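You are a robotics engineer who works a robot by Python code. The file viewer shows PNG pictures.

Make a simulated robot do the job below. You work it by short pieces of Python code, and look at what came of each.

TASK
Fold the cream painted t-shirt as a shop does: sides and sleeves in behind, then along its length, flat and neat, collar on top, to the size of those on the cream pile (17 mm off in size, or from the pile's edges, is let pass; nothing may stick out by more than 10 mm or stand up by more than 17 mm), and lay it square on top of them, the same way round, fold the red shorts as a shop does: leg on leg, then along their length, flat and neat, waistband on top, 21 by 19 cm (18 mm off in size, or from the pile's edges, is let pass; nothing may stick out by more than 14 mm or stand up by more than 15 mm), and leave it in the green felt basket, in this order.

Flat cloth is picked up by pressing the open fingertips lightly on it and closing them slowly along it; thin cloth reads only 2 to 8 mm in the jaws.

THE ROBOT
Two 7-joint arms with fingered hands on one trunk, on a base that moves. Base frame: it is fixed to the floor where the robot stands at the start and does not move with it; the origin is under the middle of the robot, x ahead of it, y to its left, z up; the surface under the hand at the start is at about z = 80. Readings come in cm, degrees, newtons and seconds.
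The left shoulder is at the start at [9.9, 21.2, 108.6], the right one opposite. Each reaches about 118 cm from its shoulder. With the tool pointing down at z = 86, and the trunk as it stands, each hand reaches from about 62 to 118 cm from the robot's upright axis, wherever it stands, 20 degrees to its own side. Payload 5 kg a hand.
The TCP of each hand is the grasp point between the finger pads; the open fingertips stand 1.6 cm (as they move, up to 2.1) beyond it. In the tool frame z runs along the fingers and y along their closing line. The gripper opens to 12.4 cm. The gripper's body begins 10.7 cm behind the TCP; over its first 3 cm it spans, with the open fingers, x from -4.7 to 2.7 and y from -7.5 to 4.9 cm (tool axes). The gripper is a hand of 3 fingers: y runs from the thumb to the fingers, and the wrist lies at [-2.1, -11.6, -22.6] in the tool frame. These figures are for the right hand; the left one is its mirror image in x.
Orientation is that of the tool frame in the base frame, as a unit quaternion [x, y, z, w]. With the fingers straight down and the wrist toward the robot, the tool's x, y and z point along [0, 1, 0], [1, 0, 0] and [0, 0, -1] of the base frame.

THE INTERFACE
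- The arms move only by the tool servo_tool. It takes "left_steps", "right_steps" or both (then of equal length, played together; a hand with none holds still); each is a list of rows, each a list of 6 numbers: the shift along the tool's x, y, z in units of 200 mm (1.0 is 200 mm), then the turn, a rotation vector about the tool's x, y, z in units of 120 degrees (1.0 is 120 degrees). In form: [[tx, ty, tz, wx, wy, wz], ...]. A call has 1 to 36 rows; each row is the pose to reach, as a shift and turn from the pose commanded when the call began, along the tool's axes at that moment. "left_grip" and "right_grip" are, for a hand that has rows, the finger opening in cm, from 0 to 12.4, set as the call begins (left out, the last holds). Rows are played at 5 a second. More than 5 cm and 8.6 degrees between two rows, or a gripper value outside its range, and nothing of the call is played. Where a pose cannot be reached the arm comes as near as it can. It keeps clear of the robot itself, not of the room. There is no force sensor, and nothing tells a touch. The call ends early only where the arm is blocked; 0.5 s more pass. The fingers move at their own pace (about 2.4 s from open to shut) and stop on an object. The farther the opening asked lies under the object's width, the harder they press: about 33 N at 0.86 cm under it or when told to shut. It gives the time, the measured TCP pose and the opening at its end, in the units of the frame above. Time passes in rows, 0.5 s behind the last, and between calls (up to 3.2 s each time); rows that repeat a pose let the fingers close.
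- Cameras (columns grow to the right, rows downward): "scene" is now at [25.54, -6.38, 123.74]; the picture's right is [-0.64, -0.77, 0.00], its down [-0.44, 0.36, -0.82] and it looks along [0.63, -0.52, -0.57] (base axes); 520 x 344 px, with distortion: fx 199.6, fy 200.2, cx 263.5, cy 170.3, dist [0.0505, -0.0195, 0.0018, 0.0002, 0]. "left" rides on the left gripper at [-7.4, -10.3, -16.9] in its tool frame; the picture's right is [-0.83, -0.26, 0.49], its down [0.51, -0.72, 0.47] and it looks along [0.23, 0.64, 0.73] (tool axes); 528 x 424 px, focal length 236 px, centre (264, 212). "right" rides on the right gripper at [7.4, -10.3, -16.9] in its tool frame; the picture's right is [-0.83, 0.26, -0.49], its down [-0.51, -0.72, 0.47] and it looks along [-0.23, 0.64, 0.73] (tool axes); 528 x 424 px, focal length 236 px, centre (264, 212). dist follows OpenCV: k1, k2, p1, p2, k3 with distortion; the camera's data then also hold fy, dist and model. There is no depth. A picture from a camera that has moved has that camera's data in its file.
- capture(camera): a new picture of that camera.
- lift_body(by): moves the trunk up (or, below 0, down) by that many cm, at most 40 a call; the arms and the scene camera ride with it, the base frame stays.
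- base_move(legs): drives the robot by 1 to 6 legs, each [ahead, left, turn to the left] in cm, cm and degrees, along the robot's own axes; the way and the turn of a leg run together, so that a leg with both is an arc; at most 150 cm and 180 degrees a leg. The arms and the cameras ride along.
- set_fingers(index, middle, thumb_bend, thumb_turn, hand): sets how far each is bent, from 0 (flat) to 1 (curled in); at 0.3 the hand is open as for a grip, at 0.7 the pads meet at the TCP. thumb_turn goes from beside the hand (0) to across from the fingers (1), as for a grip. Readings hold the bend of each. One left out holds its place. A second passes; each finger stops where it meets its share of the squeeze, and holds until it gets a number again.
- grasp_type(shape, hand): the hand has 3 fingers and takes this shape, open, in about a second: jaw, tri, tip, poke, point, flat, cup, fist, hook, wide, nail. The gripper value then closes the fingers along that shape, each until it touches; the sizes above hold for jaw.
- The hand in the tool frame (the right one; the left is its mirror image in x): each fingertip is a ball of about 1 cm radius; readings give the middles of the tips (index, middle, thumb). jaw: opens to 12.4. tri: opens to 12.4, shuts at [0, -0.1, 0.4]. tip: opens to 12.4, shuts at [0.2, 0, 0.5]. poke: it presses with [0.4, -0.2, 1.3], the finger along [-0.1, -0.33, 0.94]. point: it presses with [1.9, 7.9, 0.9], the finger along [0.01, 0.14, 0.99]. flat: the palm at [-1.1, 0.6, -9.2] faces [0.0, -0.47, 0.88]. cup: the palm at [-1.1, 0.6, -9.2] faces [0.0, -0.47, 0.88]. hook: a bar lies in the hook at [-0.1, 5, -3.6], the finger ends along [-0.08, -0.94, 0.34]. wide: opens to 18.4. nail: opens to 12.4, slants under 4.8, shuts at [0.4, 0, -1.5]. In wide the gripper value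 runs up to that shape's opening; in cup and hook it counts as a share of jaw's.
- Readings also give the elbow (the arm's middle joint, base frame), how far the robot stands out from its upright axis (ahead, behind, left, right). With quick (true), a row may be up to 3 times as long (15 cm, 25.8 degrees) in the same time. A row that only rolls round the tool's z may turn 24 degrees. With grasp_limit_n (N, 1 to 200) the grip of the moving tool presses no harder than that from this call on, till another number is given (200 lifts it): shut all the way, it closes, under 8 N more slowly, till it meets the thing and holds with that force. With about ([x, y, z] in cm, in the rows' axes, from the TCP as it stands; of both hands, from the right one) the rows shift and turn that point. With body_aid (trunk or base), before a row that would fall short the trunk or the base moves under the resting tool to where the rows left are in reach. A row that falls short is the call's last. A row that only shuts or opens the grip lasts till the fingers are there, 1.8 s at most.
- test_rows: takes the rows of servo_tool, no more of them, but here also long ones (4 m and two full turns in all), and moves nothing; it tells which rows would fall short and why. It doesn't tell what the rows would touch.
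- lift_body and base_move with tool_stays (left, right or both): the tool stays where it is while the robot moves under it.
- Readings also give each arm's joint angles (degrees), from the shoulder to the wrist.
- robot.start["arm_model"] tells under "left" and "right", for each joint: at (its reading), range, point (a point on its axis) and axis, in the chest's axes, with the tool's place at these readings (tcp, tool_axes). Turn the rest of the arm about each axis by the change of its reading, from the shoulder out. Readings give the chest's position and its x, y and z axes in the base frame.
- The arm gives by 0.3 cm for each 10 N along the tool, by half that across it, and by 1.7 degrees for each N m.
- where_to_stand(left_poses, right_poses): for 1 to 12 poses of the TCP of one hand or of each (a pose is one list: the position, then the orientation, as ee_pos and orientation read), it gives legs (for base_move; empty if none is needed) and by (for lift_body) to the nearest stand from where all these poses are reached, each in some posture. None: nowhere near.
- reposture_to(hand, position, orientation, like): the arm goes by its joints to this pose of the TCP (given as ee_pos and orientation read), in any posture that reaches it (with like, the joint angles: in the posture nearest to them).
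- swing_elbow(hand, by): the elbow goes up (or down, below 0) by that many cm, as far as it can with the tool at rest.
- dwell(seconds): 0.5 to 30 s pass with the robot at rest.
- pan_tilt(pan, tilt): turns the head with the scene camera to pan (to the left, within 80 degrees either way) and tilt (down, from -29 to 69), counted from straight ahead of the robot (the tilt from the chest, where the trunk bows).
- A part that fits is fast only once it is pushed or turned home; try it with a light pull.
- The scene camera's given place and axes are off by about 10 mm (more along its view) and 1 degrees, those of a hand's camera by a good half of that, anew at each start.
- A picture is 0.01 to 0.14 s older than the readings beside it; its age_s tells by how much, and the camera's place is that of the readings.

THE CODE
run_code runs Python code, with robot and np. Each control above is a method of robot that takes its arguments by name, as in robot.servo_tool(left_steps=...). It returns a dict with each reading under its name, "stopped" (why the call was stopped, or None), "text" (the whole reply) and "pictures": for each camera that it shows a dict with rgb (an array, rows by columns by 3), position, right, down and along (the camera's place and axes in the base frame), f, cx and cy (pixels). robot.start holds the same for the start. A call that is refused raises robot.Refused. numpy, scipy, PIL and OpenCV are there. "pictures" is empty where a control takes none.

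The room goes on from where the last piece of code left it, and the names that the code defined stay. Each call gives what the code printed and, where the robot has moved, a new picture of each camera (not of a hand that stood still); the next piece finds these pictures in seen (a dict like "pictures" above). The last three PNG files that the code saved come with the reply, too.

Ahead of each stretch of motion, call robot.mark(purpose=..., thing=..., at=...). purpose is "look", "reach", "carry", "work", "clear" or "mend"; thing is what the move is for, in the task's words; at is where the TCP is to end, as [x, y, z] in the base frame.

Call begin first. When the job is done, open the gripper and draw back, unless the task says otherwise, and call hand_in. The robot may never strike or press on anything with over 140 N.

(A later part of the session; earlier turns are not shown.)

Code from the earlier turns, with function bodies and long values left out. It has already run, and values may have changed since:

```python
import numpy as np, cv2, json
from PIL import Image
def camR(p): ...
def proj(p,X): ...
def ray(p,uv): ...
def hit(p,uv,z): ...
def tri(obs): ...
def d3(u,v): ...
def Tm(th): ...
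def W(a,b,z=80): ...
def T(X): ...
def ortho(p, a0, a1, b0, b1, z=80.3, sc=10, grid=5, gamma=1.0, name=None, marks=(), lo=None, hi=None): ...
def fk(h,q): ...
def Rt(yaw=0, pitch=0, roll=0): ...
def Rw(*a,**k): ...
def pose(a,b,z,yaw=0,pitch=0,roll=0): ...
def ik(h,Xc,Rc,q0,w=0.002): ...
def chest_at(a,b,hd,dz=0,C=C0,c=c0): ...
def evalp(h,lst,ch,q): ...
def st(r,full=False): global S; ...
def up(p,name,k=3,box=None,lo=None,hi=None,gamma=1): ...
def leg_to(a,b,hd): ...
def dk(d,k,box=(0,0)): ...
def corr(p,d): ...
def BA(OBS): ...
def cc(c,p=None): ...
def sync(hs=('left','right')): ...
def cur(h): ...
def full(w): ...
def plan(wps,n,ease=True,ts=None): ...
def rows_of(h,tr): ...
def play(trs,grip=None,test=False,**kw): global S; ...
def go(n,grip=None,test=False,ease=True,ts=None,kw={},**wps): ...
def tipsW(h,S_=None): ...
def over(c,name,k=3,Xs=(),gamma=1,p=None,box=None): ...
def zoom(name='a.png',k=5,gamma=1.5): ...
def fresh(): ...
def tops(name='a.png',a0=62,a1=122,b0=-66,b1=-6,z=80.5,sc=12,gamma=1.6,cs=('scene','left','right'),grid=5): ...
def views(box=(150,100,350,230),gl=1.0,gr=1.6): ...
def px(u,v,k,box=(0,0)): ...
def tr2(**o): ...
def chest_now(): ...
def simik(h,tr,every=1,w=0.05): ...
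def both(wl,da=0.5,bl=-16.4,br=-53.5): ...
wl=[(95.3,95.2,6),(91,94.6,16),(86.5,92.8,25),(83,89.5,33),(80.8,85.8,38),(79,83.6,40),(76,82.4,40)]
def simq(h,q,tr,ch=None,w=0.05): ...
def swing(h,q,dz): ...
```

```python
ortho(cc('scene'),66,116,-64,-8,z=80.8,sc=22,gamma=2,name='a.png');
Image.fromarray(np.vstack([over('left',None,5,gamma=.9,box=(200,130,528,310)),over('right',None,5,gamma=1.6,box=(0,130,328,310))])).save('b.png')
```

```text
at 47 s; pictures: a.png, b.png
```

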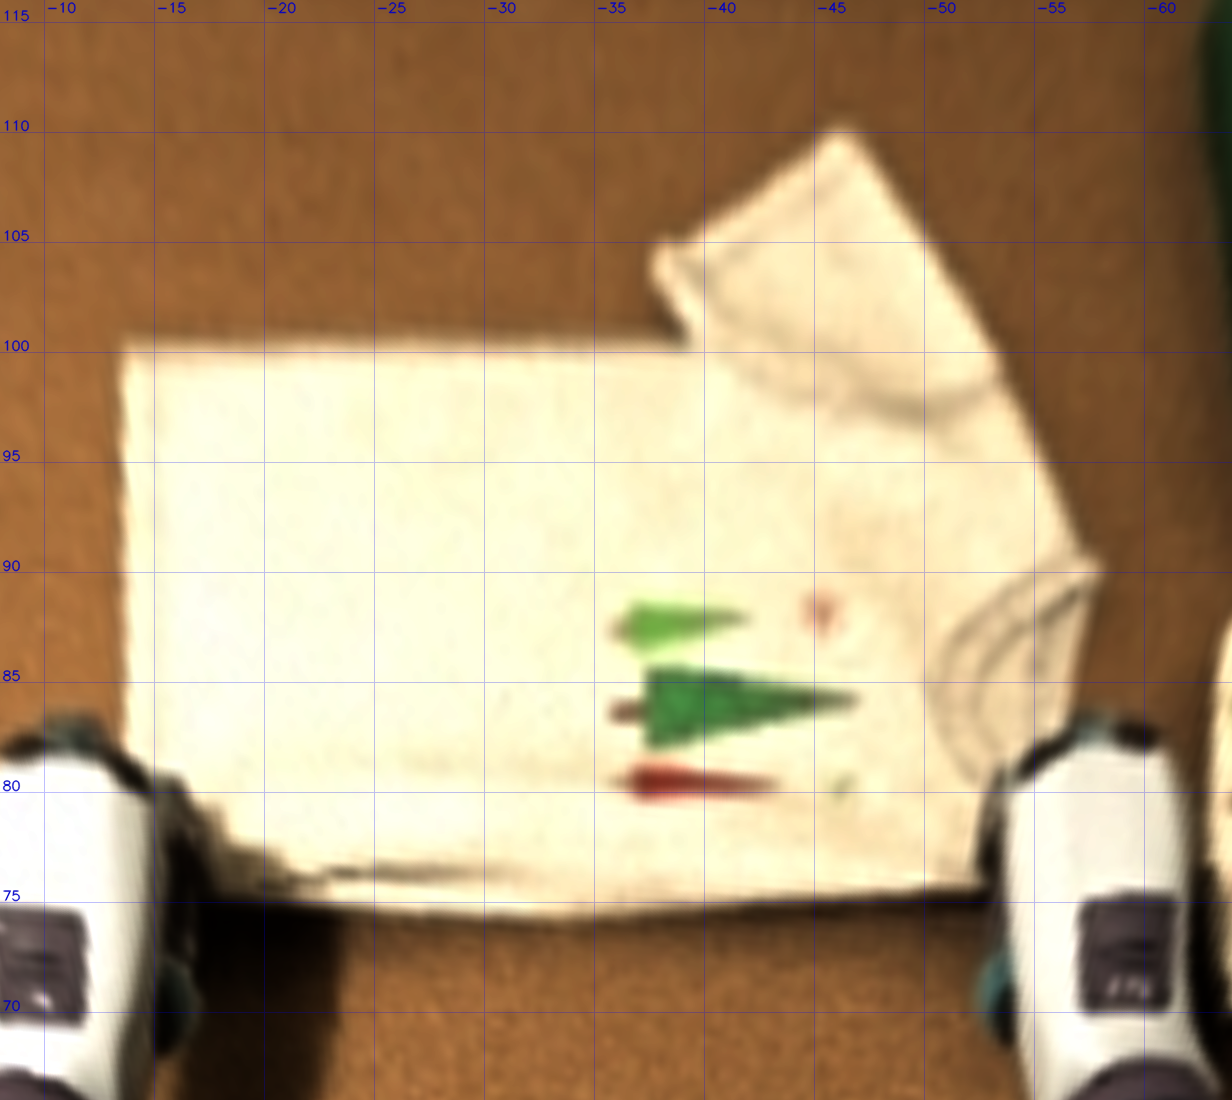

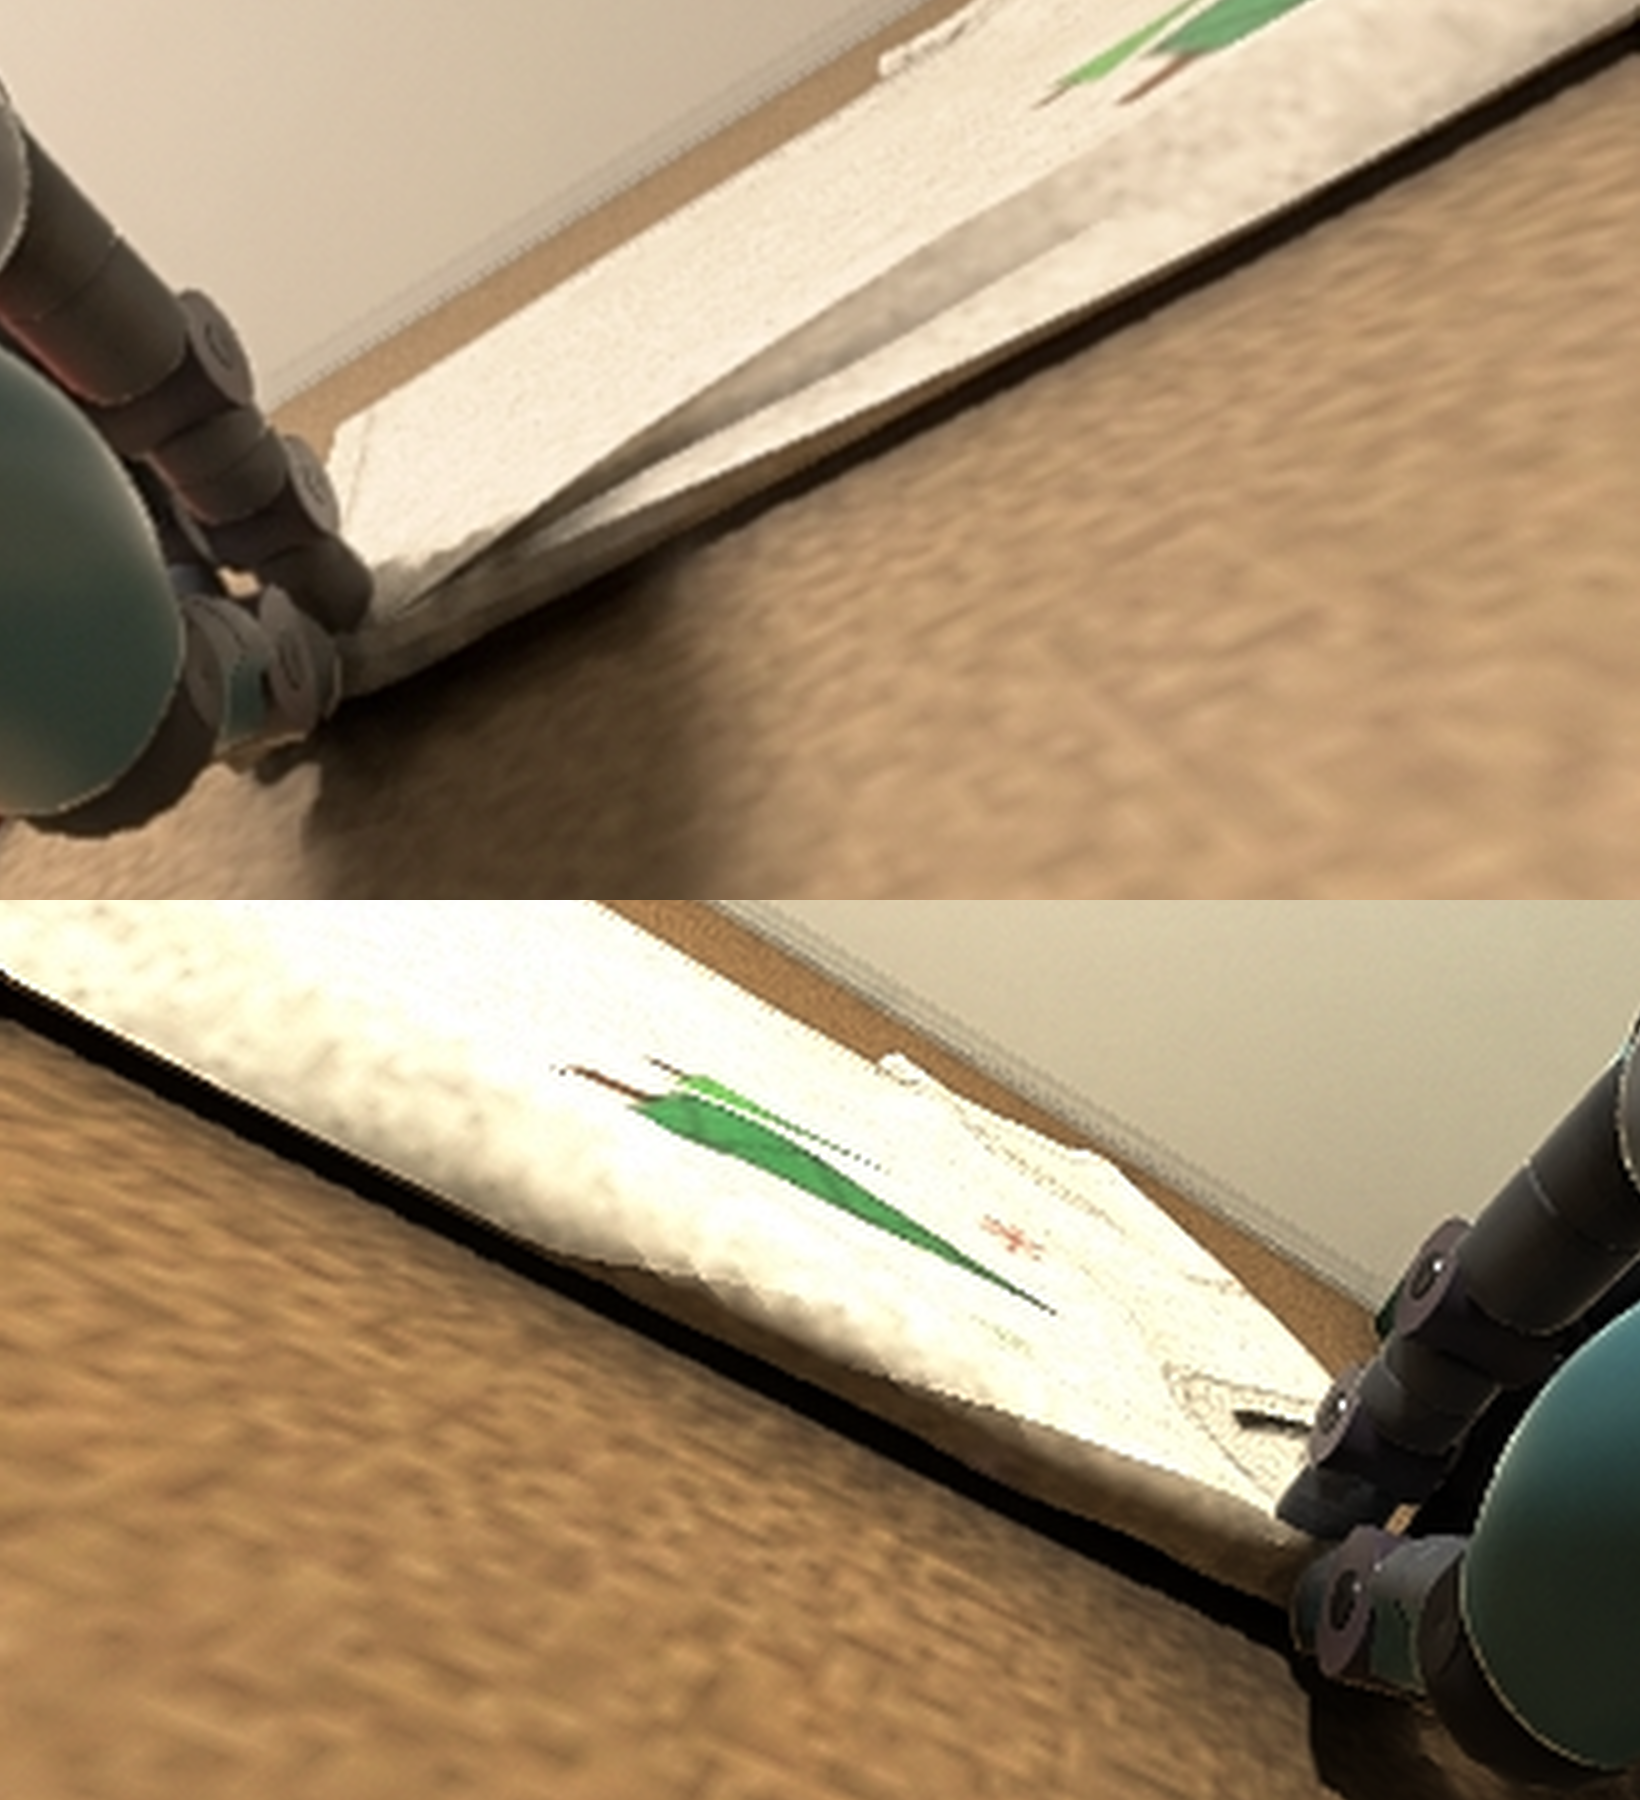

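```python
robot.mark(purpose='clear',thing='cream t-shirt',at=list(W(72,-53.5,85)))
go(2,grip=1.8,**both([(74.9,82.7,40)]));
robot.mark(purpose='reach',thing='cream t-shirt, far fold line',at=list(W(88,-53.3,94)))
go(18,grip=5.0,**both([(73.2,83.6,39),(72,86.5,33),(77,91.5,18),(88,94,0)],br=-53.3));
fresh()
ortho(cc('scene'),66,116,-64,-8,z=80.8,sc=22,gamma=2,name='a.png');
tops('b.png',a0=66,a1=116,b0=-62,b1=-10,z=80.8,sc=17,cs=('left','right'))
```

```text
t 48.0 stopped None wall 16s ["left joints allow a turn about the tool's z of", "right joints allow a turn about the tool's z of"]
  left [ 74.4  -16.43  82.72] err [ 0.   -0.03  0.02] rot [-0.2 -0.2  0.1] w 2.0 tipz [83.72 83.51 81.29] tips [[-0.74, 2.0, 0.38], [1.62, 1.81, 0.49], [0.03, -1.89, 0.27]] elb [ 27.  22. 100.] q [ 39.  55. -57. 124. -37. -58.  90.]
  right [ 74.92 -53.47  82.79] err [0.02 0.03 0.09] rot [ 0.2  0.1 -0. ] w 1.88 tipz [83.73 83.69 81.21] tips [[0.96, 2.01, 0.45], [-1.63, 1.97, 0.47], [0.02, -2.08, 0.33]] elb [ 36. -95. 105.] q [ 61.  55. -83. 124. -35. -70.  99.]
t 52.1 stopped None wall 13s ["left joints allow a turn about the tool's z of", "right joints allow a turn about the tool's z of"]
  left [ 87.5  -16.35  94.08] err [-0.    0.05  0.08] rot [-0.3  0.1 -0.1] w 5.04 tipz [93.56 93.58 93.71] tips [[-0.84, 3.43, 0.54], [1.66, 3.44, 0.52], [-0.02, -3.62, 0.35]] elb [ 46.  17. 108.] q [ 74.  46. -53. 108.  38. -79.  50.]
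  right [ 87.99 -53.33  94.  ] err [-0.01 -0.03  0.  ] rot [-0.1  0.2 -0.1] w 5.07 tipz [93.52 93.53 93.57] tips [[0.75, 3.51, 0.49], [-1.57, 3.46, 0.47], [0.01, -3.54, 0.42]] elb [ 49. -91. 115.] q [ 88.  47. -73. 107.  42. -74.  61.]
at 52 s; pictures: scene, right, left, a.png, b.png
```

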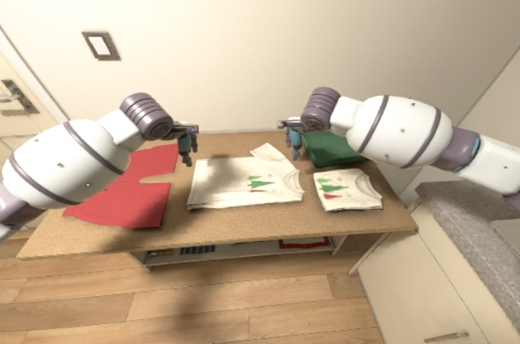

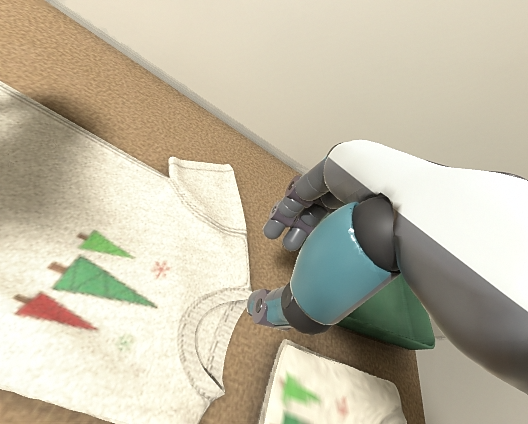

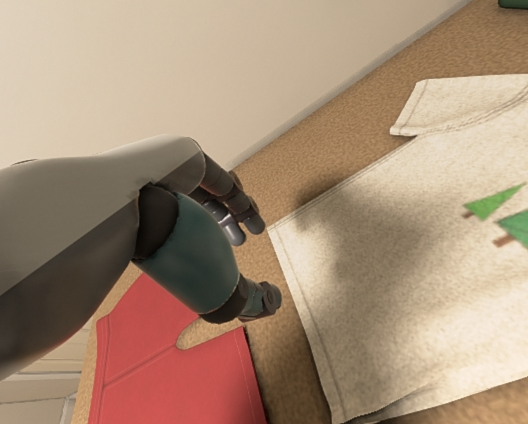

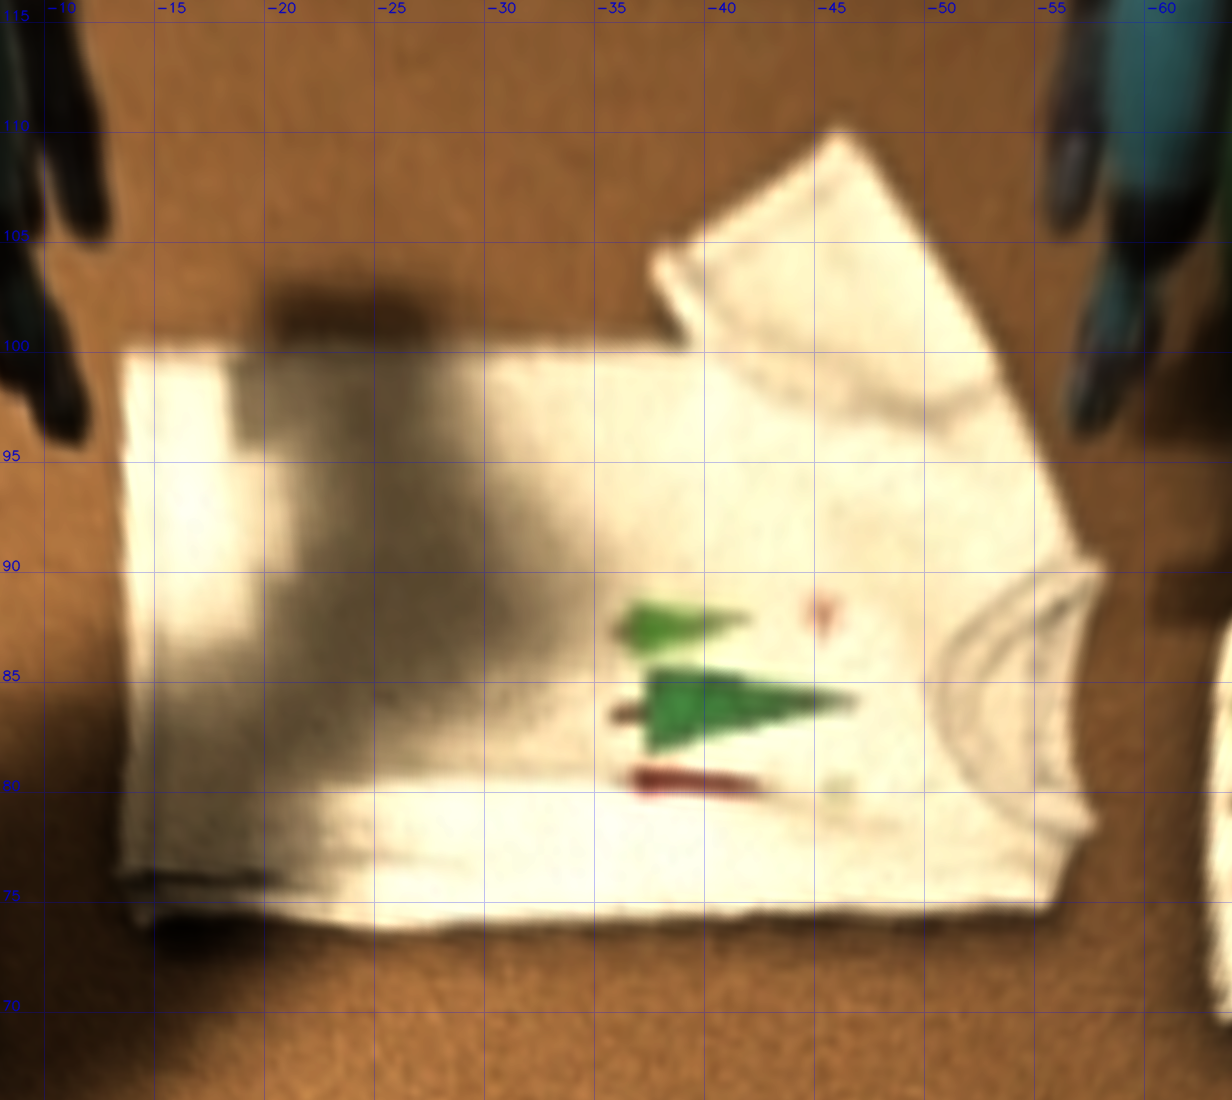

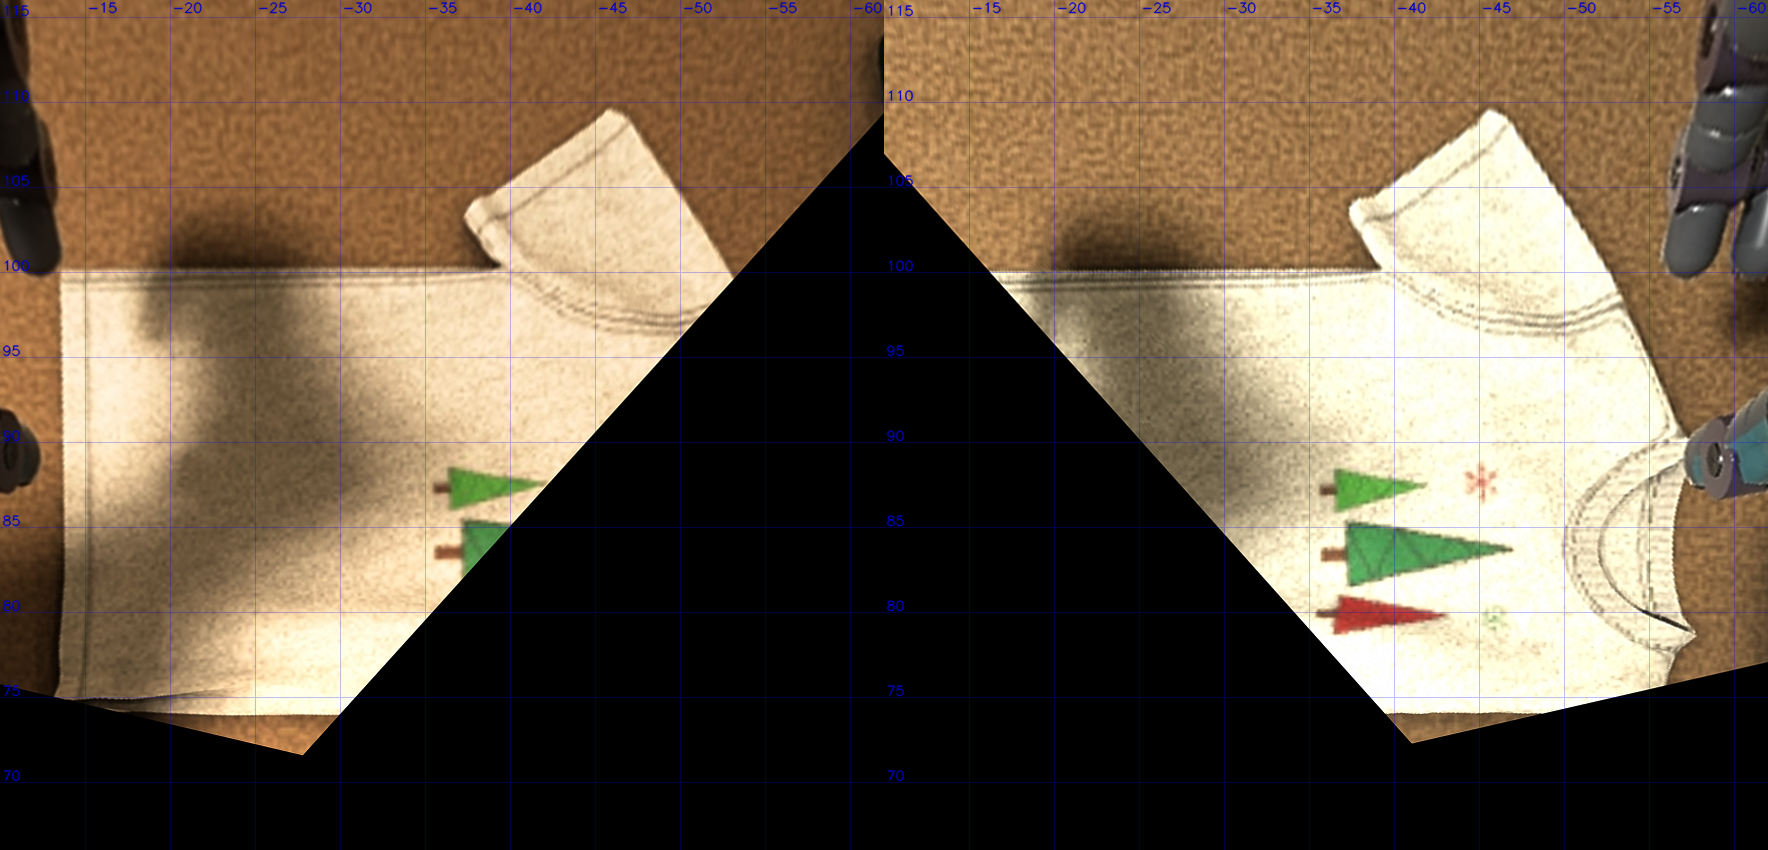

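```python
P5={k:dict(v) for k,v in seen.items()}
up(seen['scene'],'a.png',12,box=(178,150,318,220),gamma=3)
over('left','b.png',6,gamma=1.3,box=(280,230,528,424)); over('right','c.png',6,gamma=3,box=(0,220,260,424));
```

```text
at 52 s; pictures: a.png, b.png, c.png
```

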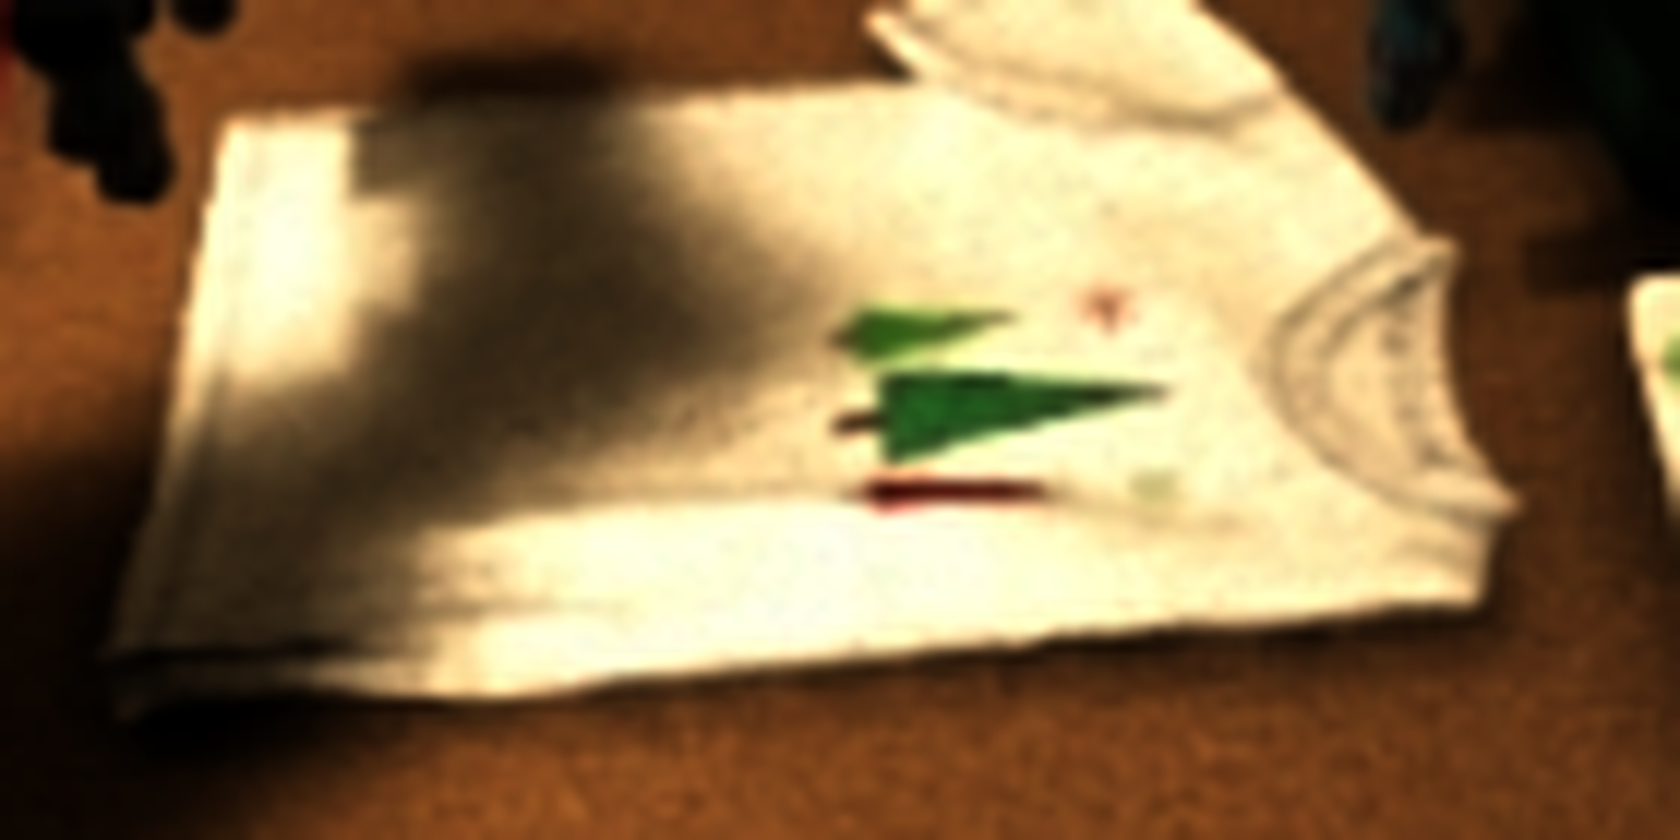

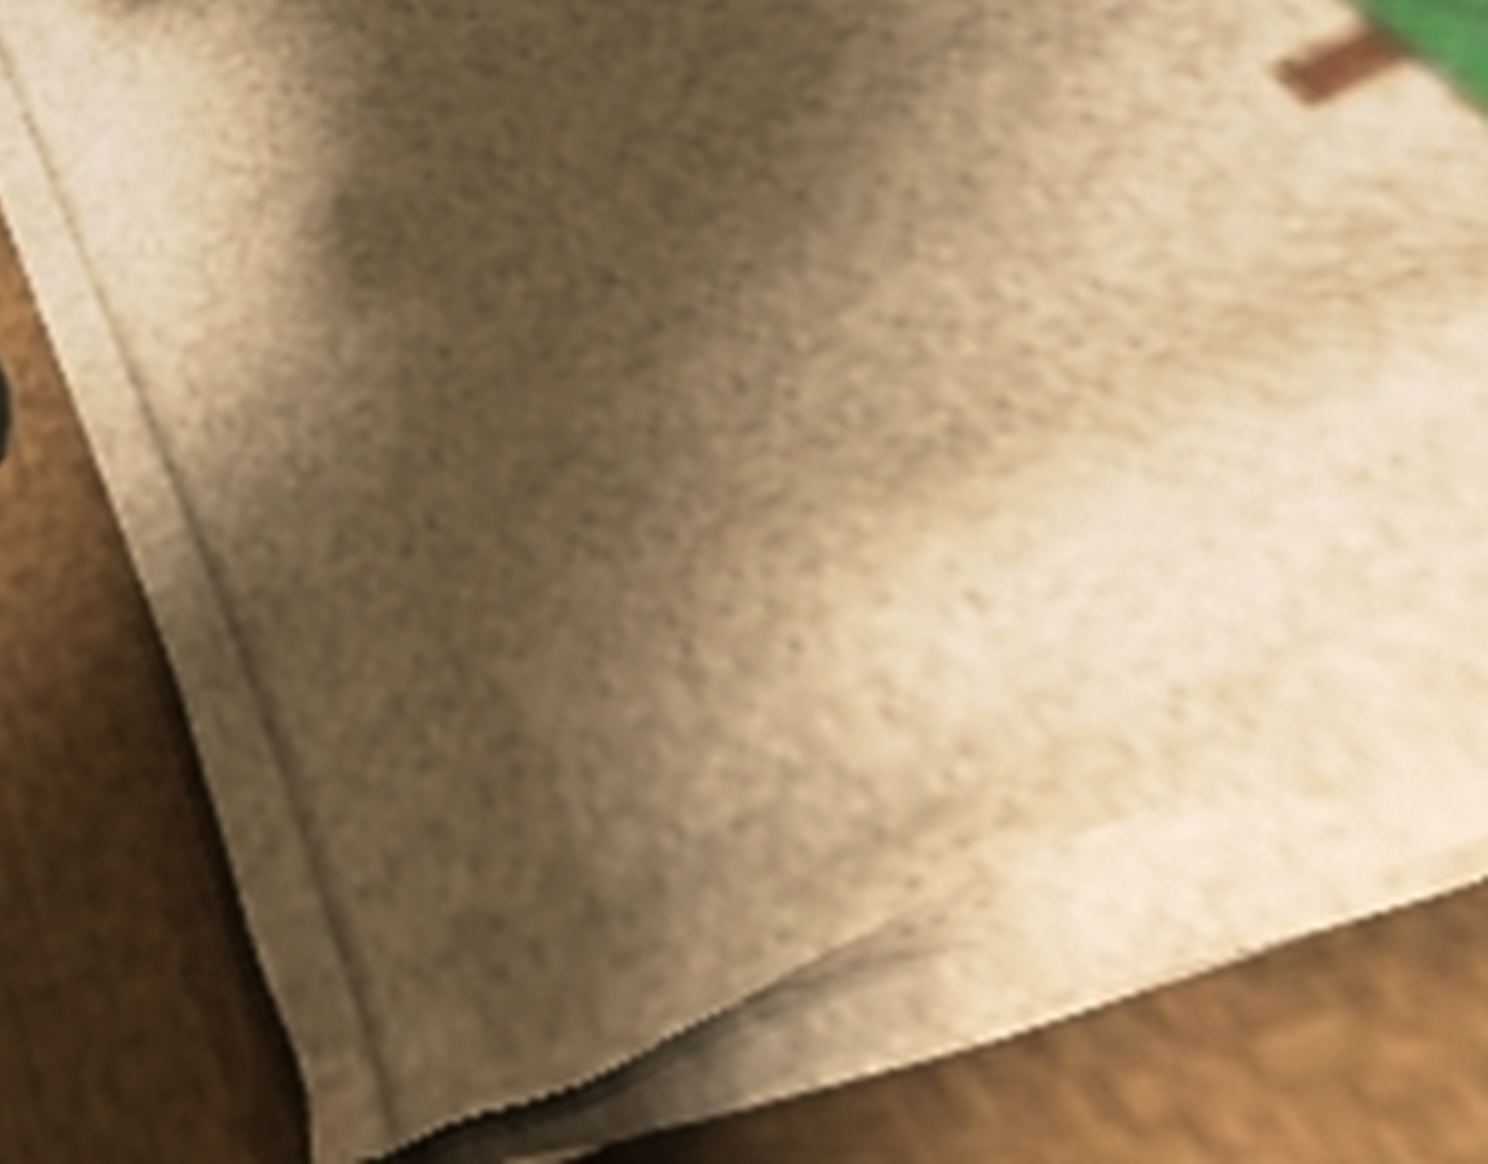

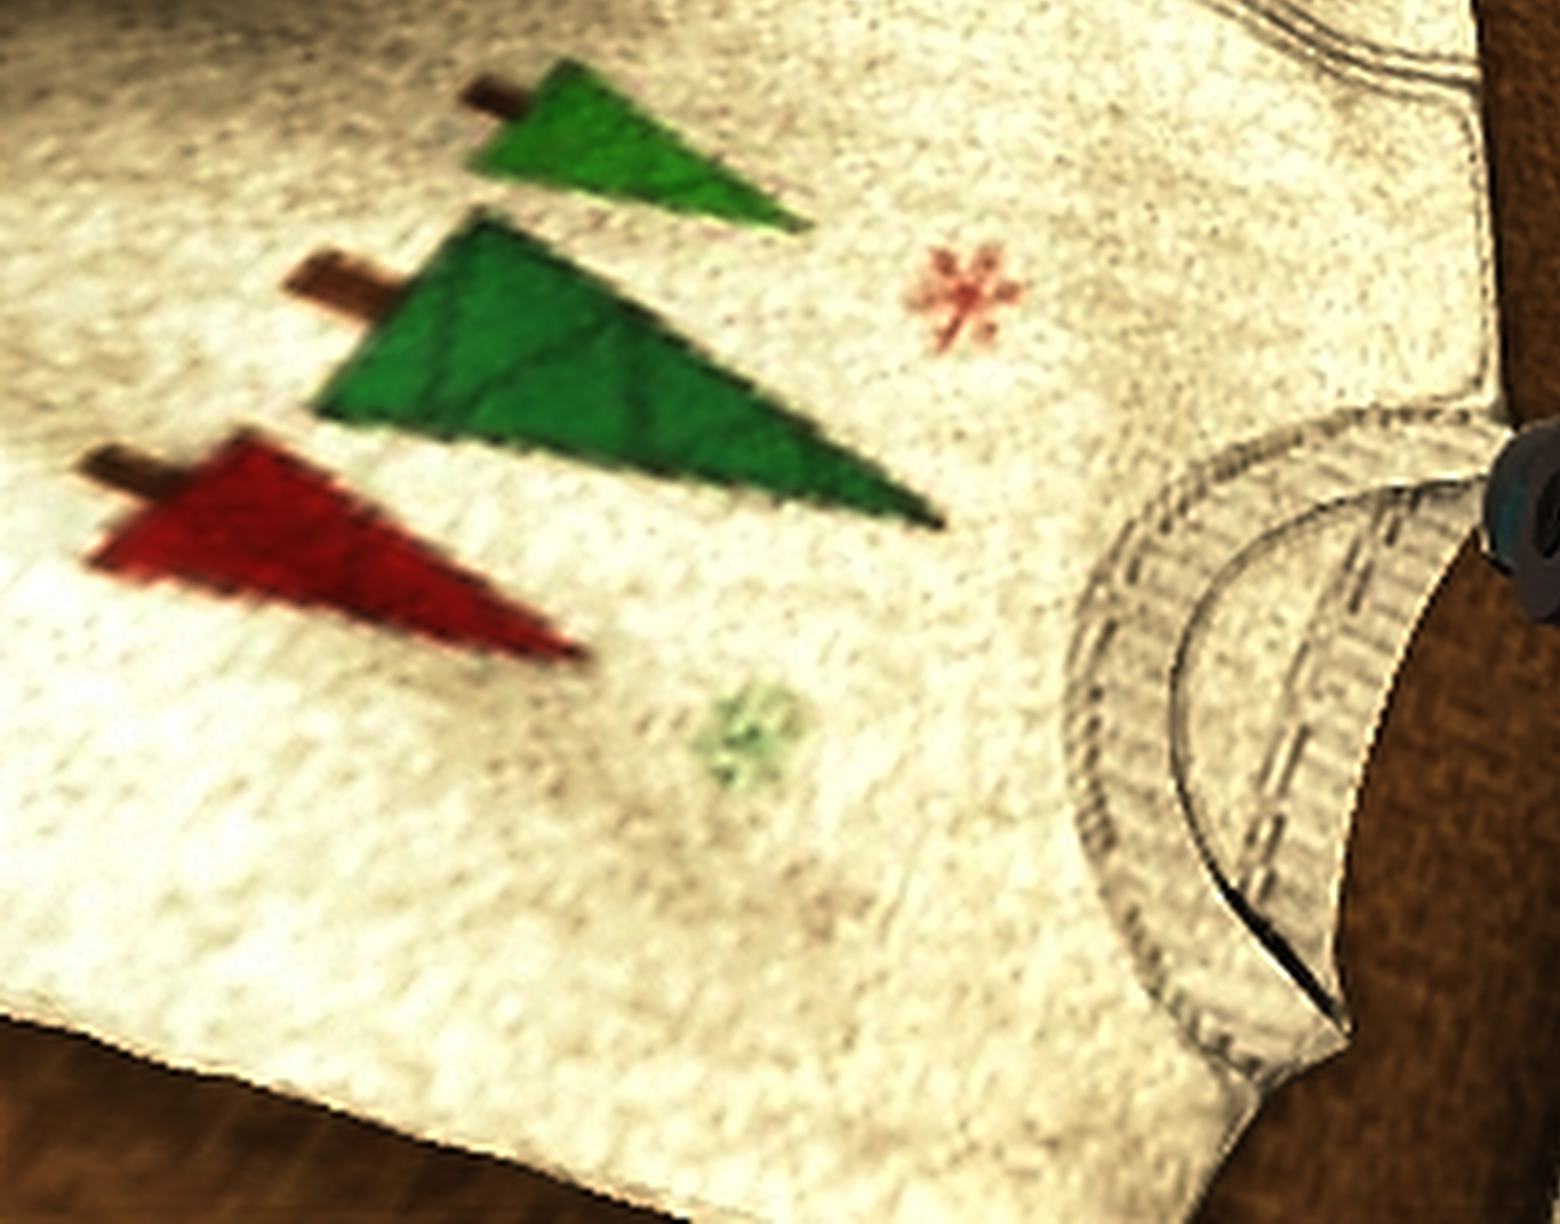

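```python
robot.mark(purpose='reach',thing='cream t-shirt, far fold line',at=list(W(93,-52.4,81.5)))
go(11,grip=4.2,left=[(92.3,-16.5,85),(92.5,-16.5,81.5,0,1)],right=[(92.8,-52.45,85),(93.0,-52.4,81.5)]);
robot.mark(purpose='work',thing='cream t-shirt, pinch the far fold line',at=list(W(90.8,-52.4,81.5)))
def shift(hs,ds,**k):
    return play({h:[cur(h)+full(d) for d in (ds[h] if isinstance(ds,dict) else ds)] for h in hs},**k)
LR=('left','right')
shift(LR,[(-.5,0,0),(-1.1,0,0),(-1.7,0,-.03),(-2.2,0,-.05),(-2.3,0,-.05),(-2.3,0,-.05),(-2.3,0,-.05)],grip=0);
fresh(); zoom('a.png',gamma=1.3); tops('b.png',a0=66,a1=116,b0=-62,b1=-10,z=80.8,sc=12)
```

```text
t 54.7 stopped None wall 13s ["left joints allow a turn about the tool's z of", "right joints allow a turn about the tool's z of"]
  left [ 92.67 -16.4   81.63] err [0.17 0.1  0.13] rot [0.  0.2 0.1] w 4.26 tipz [81.11 81.2  81.26] tips [[-0.78, 3.05, 0.57], [1.66, 3.13, 0.49], [0.02, -3.14, 0.32]] elb [ 46.  13. 103.] q [ 69.  40. -56.  93.  31. -66.  47.]
  right [ 93.09 -52.36  81.74] err [0.09 0.04 0.24] rot [-0.4  0.2 -0.1] w 4.18 tipz [81.25 81.18 81.42] tips [[0.85, 3.11, 0.51], [-1.55, 3.09, 0.58], [-0.03, -3.14, 0.3]] elb [ 51. -86. 110.] q [ 82.  40. -76.  92.  35. -62.  60.]
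t 56.6 stopped None wall 27s ["left joints allow a turn about the tool's z of", "right joints allow a turn about the tool's z of"]
  left [ 90.22 -16.25  81.76] err [0.02 0.25 0.31] rot [-0.1  0.1  0.2] w 0.0 tipz [81.2  81.23 81.31] tips [[-0.75, 1.14, 0.58], [1.59, 0.68, 0.55], [-0.01, -1.23, 0.43]] elb [ 45.  15. 103.] q [ 68.  42. -57.  98.  30. -67.  50.]
  right [ 90.74 -52.39  81.88] err [0.04 0.01 0.43] rot [-0.4  0.3 -0.1] w 0.0 tipz [81.28 81.29 81.34] tips [[0.92, 0.84, 0.61], [-1.55, 0.64, 0.59], [-0.08, -1.4, 0.53]] elb [ 50. -88. 110.] q [ 81.  42. -76.  97.  34. -64.  62.]
at 57 s; pictures: scene, right, left, a.png, b.png
```

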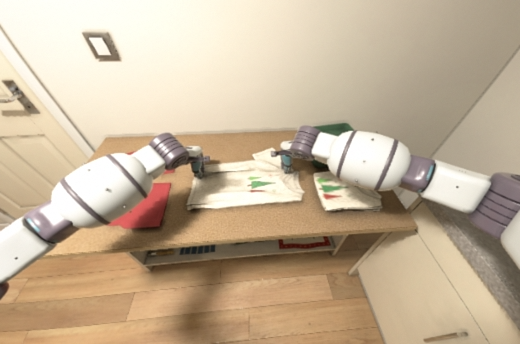

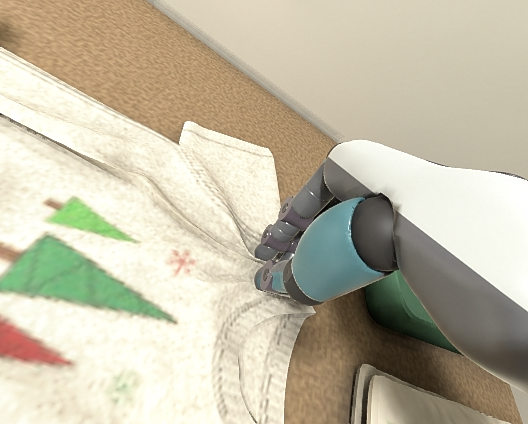

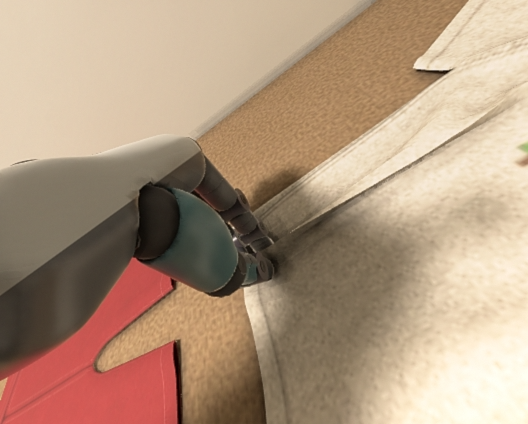

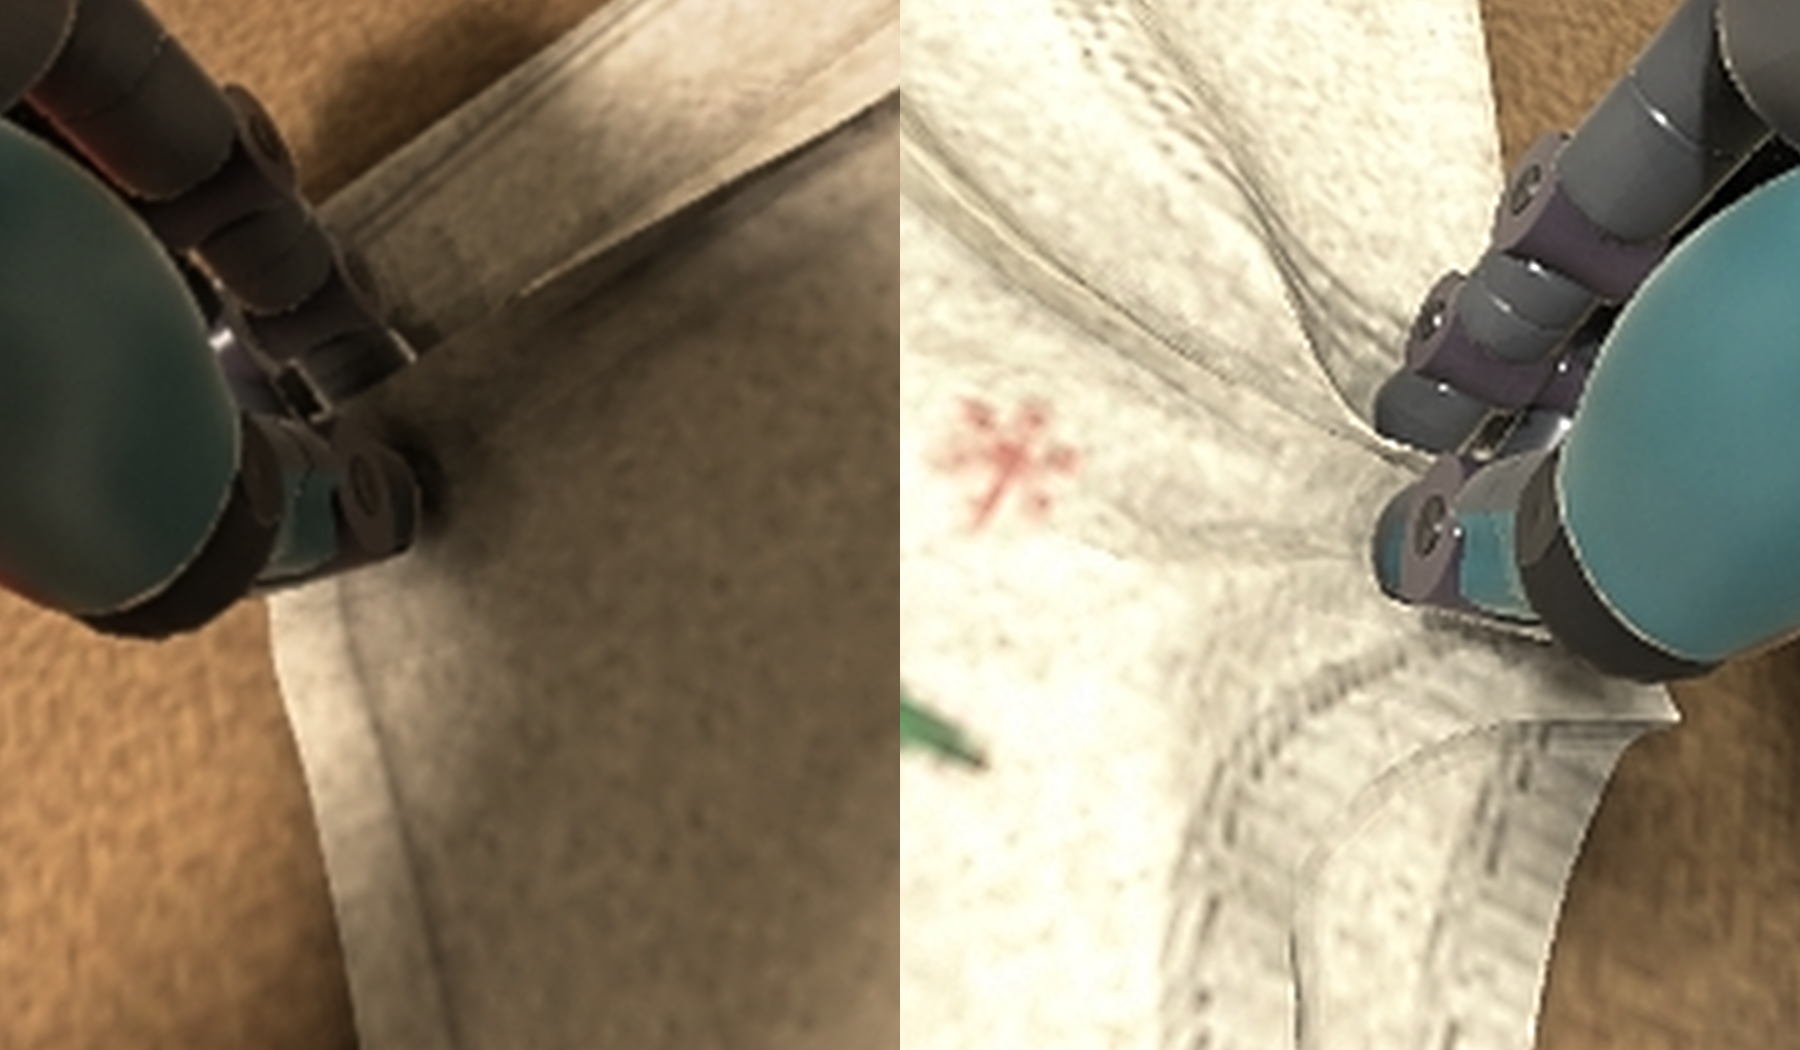

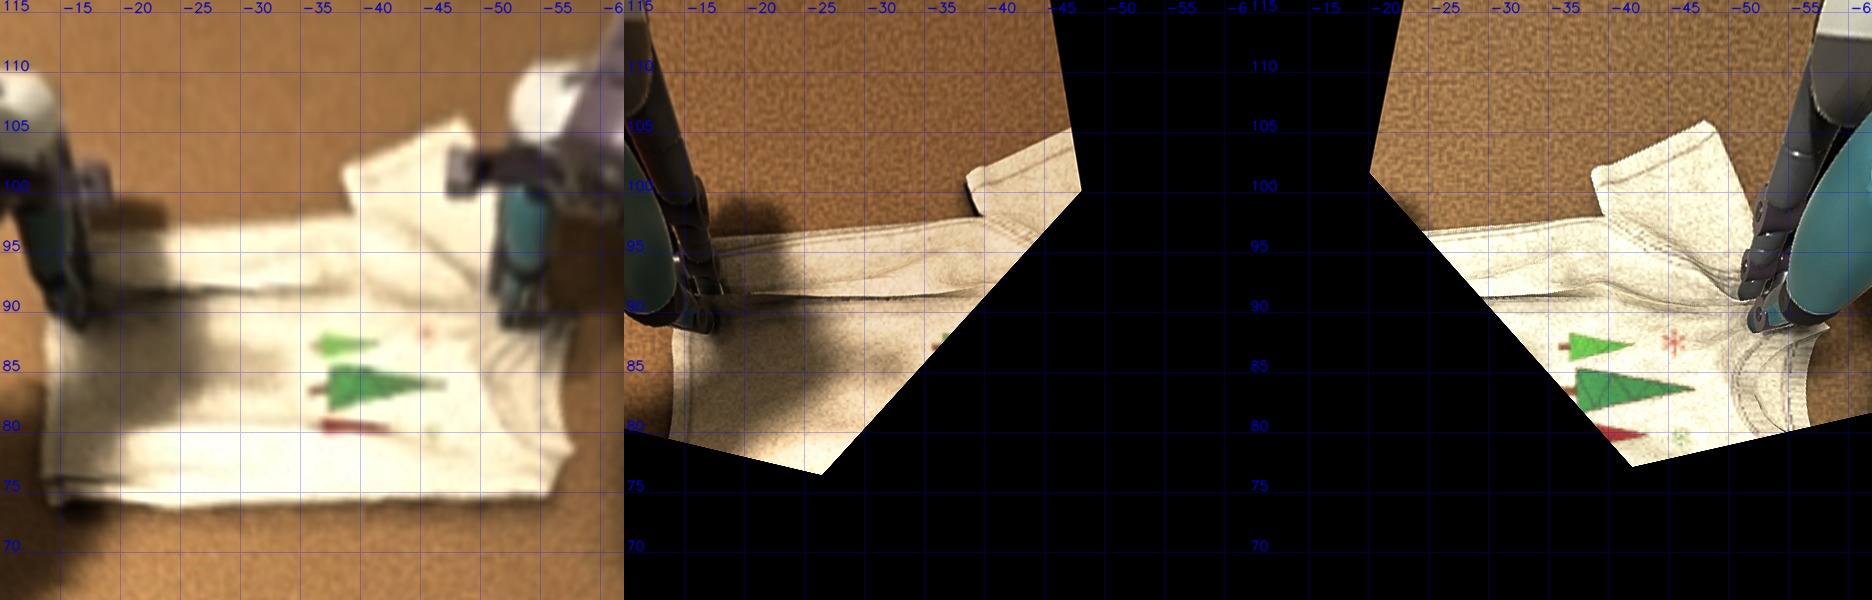

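```python
robot.mark(purpose='work',thing='cream t-shirt, fold far side in behind',at=list(W(76.8,-52.4,95.6)))
B2=dict(bl=-16.4,br=-52.5)
go(16,**both([(89.6,84,0),(85.7,89.3,0),(80.8,93.8,0),(76.8,95.6,-3)],**B2));
fresh(); up(seen['scene'],'a.png',8,box=(160,120,340,230),gamma=1.3)
Image.fromarray(np.hstack([over('left',None,3,gamma=1,box=(190,80,528,400)),over('right',None,3,gamma=1.6,box=(0,80,340,400))])).save('b.png')
```

```text
t 60.5 stopped None wall 84s ["left joints allow a turn about the tool's z of", "right joints allow a turn about the tool's z of"]
  left [ 76.43 -16.33  95.72] err [0.13 0.07 0.12] rot [-0.1  0.1  0. ] w 0.0 tipz [95.04 95.34 95.39] tips [[-1.0, 0.84, 0.64], [1.36, 0.04, 0.38], [-0.25, -0.97, 0.38]] elb [ 41.  21. 109.] q [ 70.  53. -52. 124.  42. -86.  57.]
  right [ 76.85 -52.56  95.54] err [ 0.05 -0.06 -0.06] rot [ 0.2 -0.1 -0.1] w 0.0 tipz [94.96 94.9  95.05] tips [[0.92, 0.55, 0.55], [-1.03, 0.51, 0.61], [0.22, -1.34, 0.57]] elb [ 46. -94. 116.] q [ 87.  53. -72. 123.  44. -82.  68.]
at 61 s; pictures: scene, right, left, a.png
```

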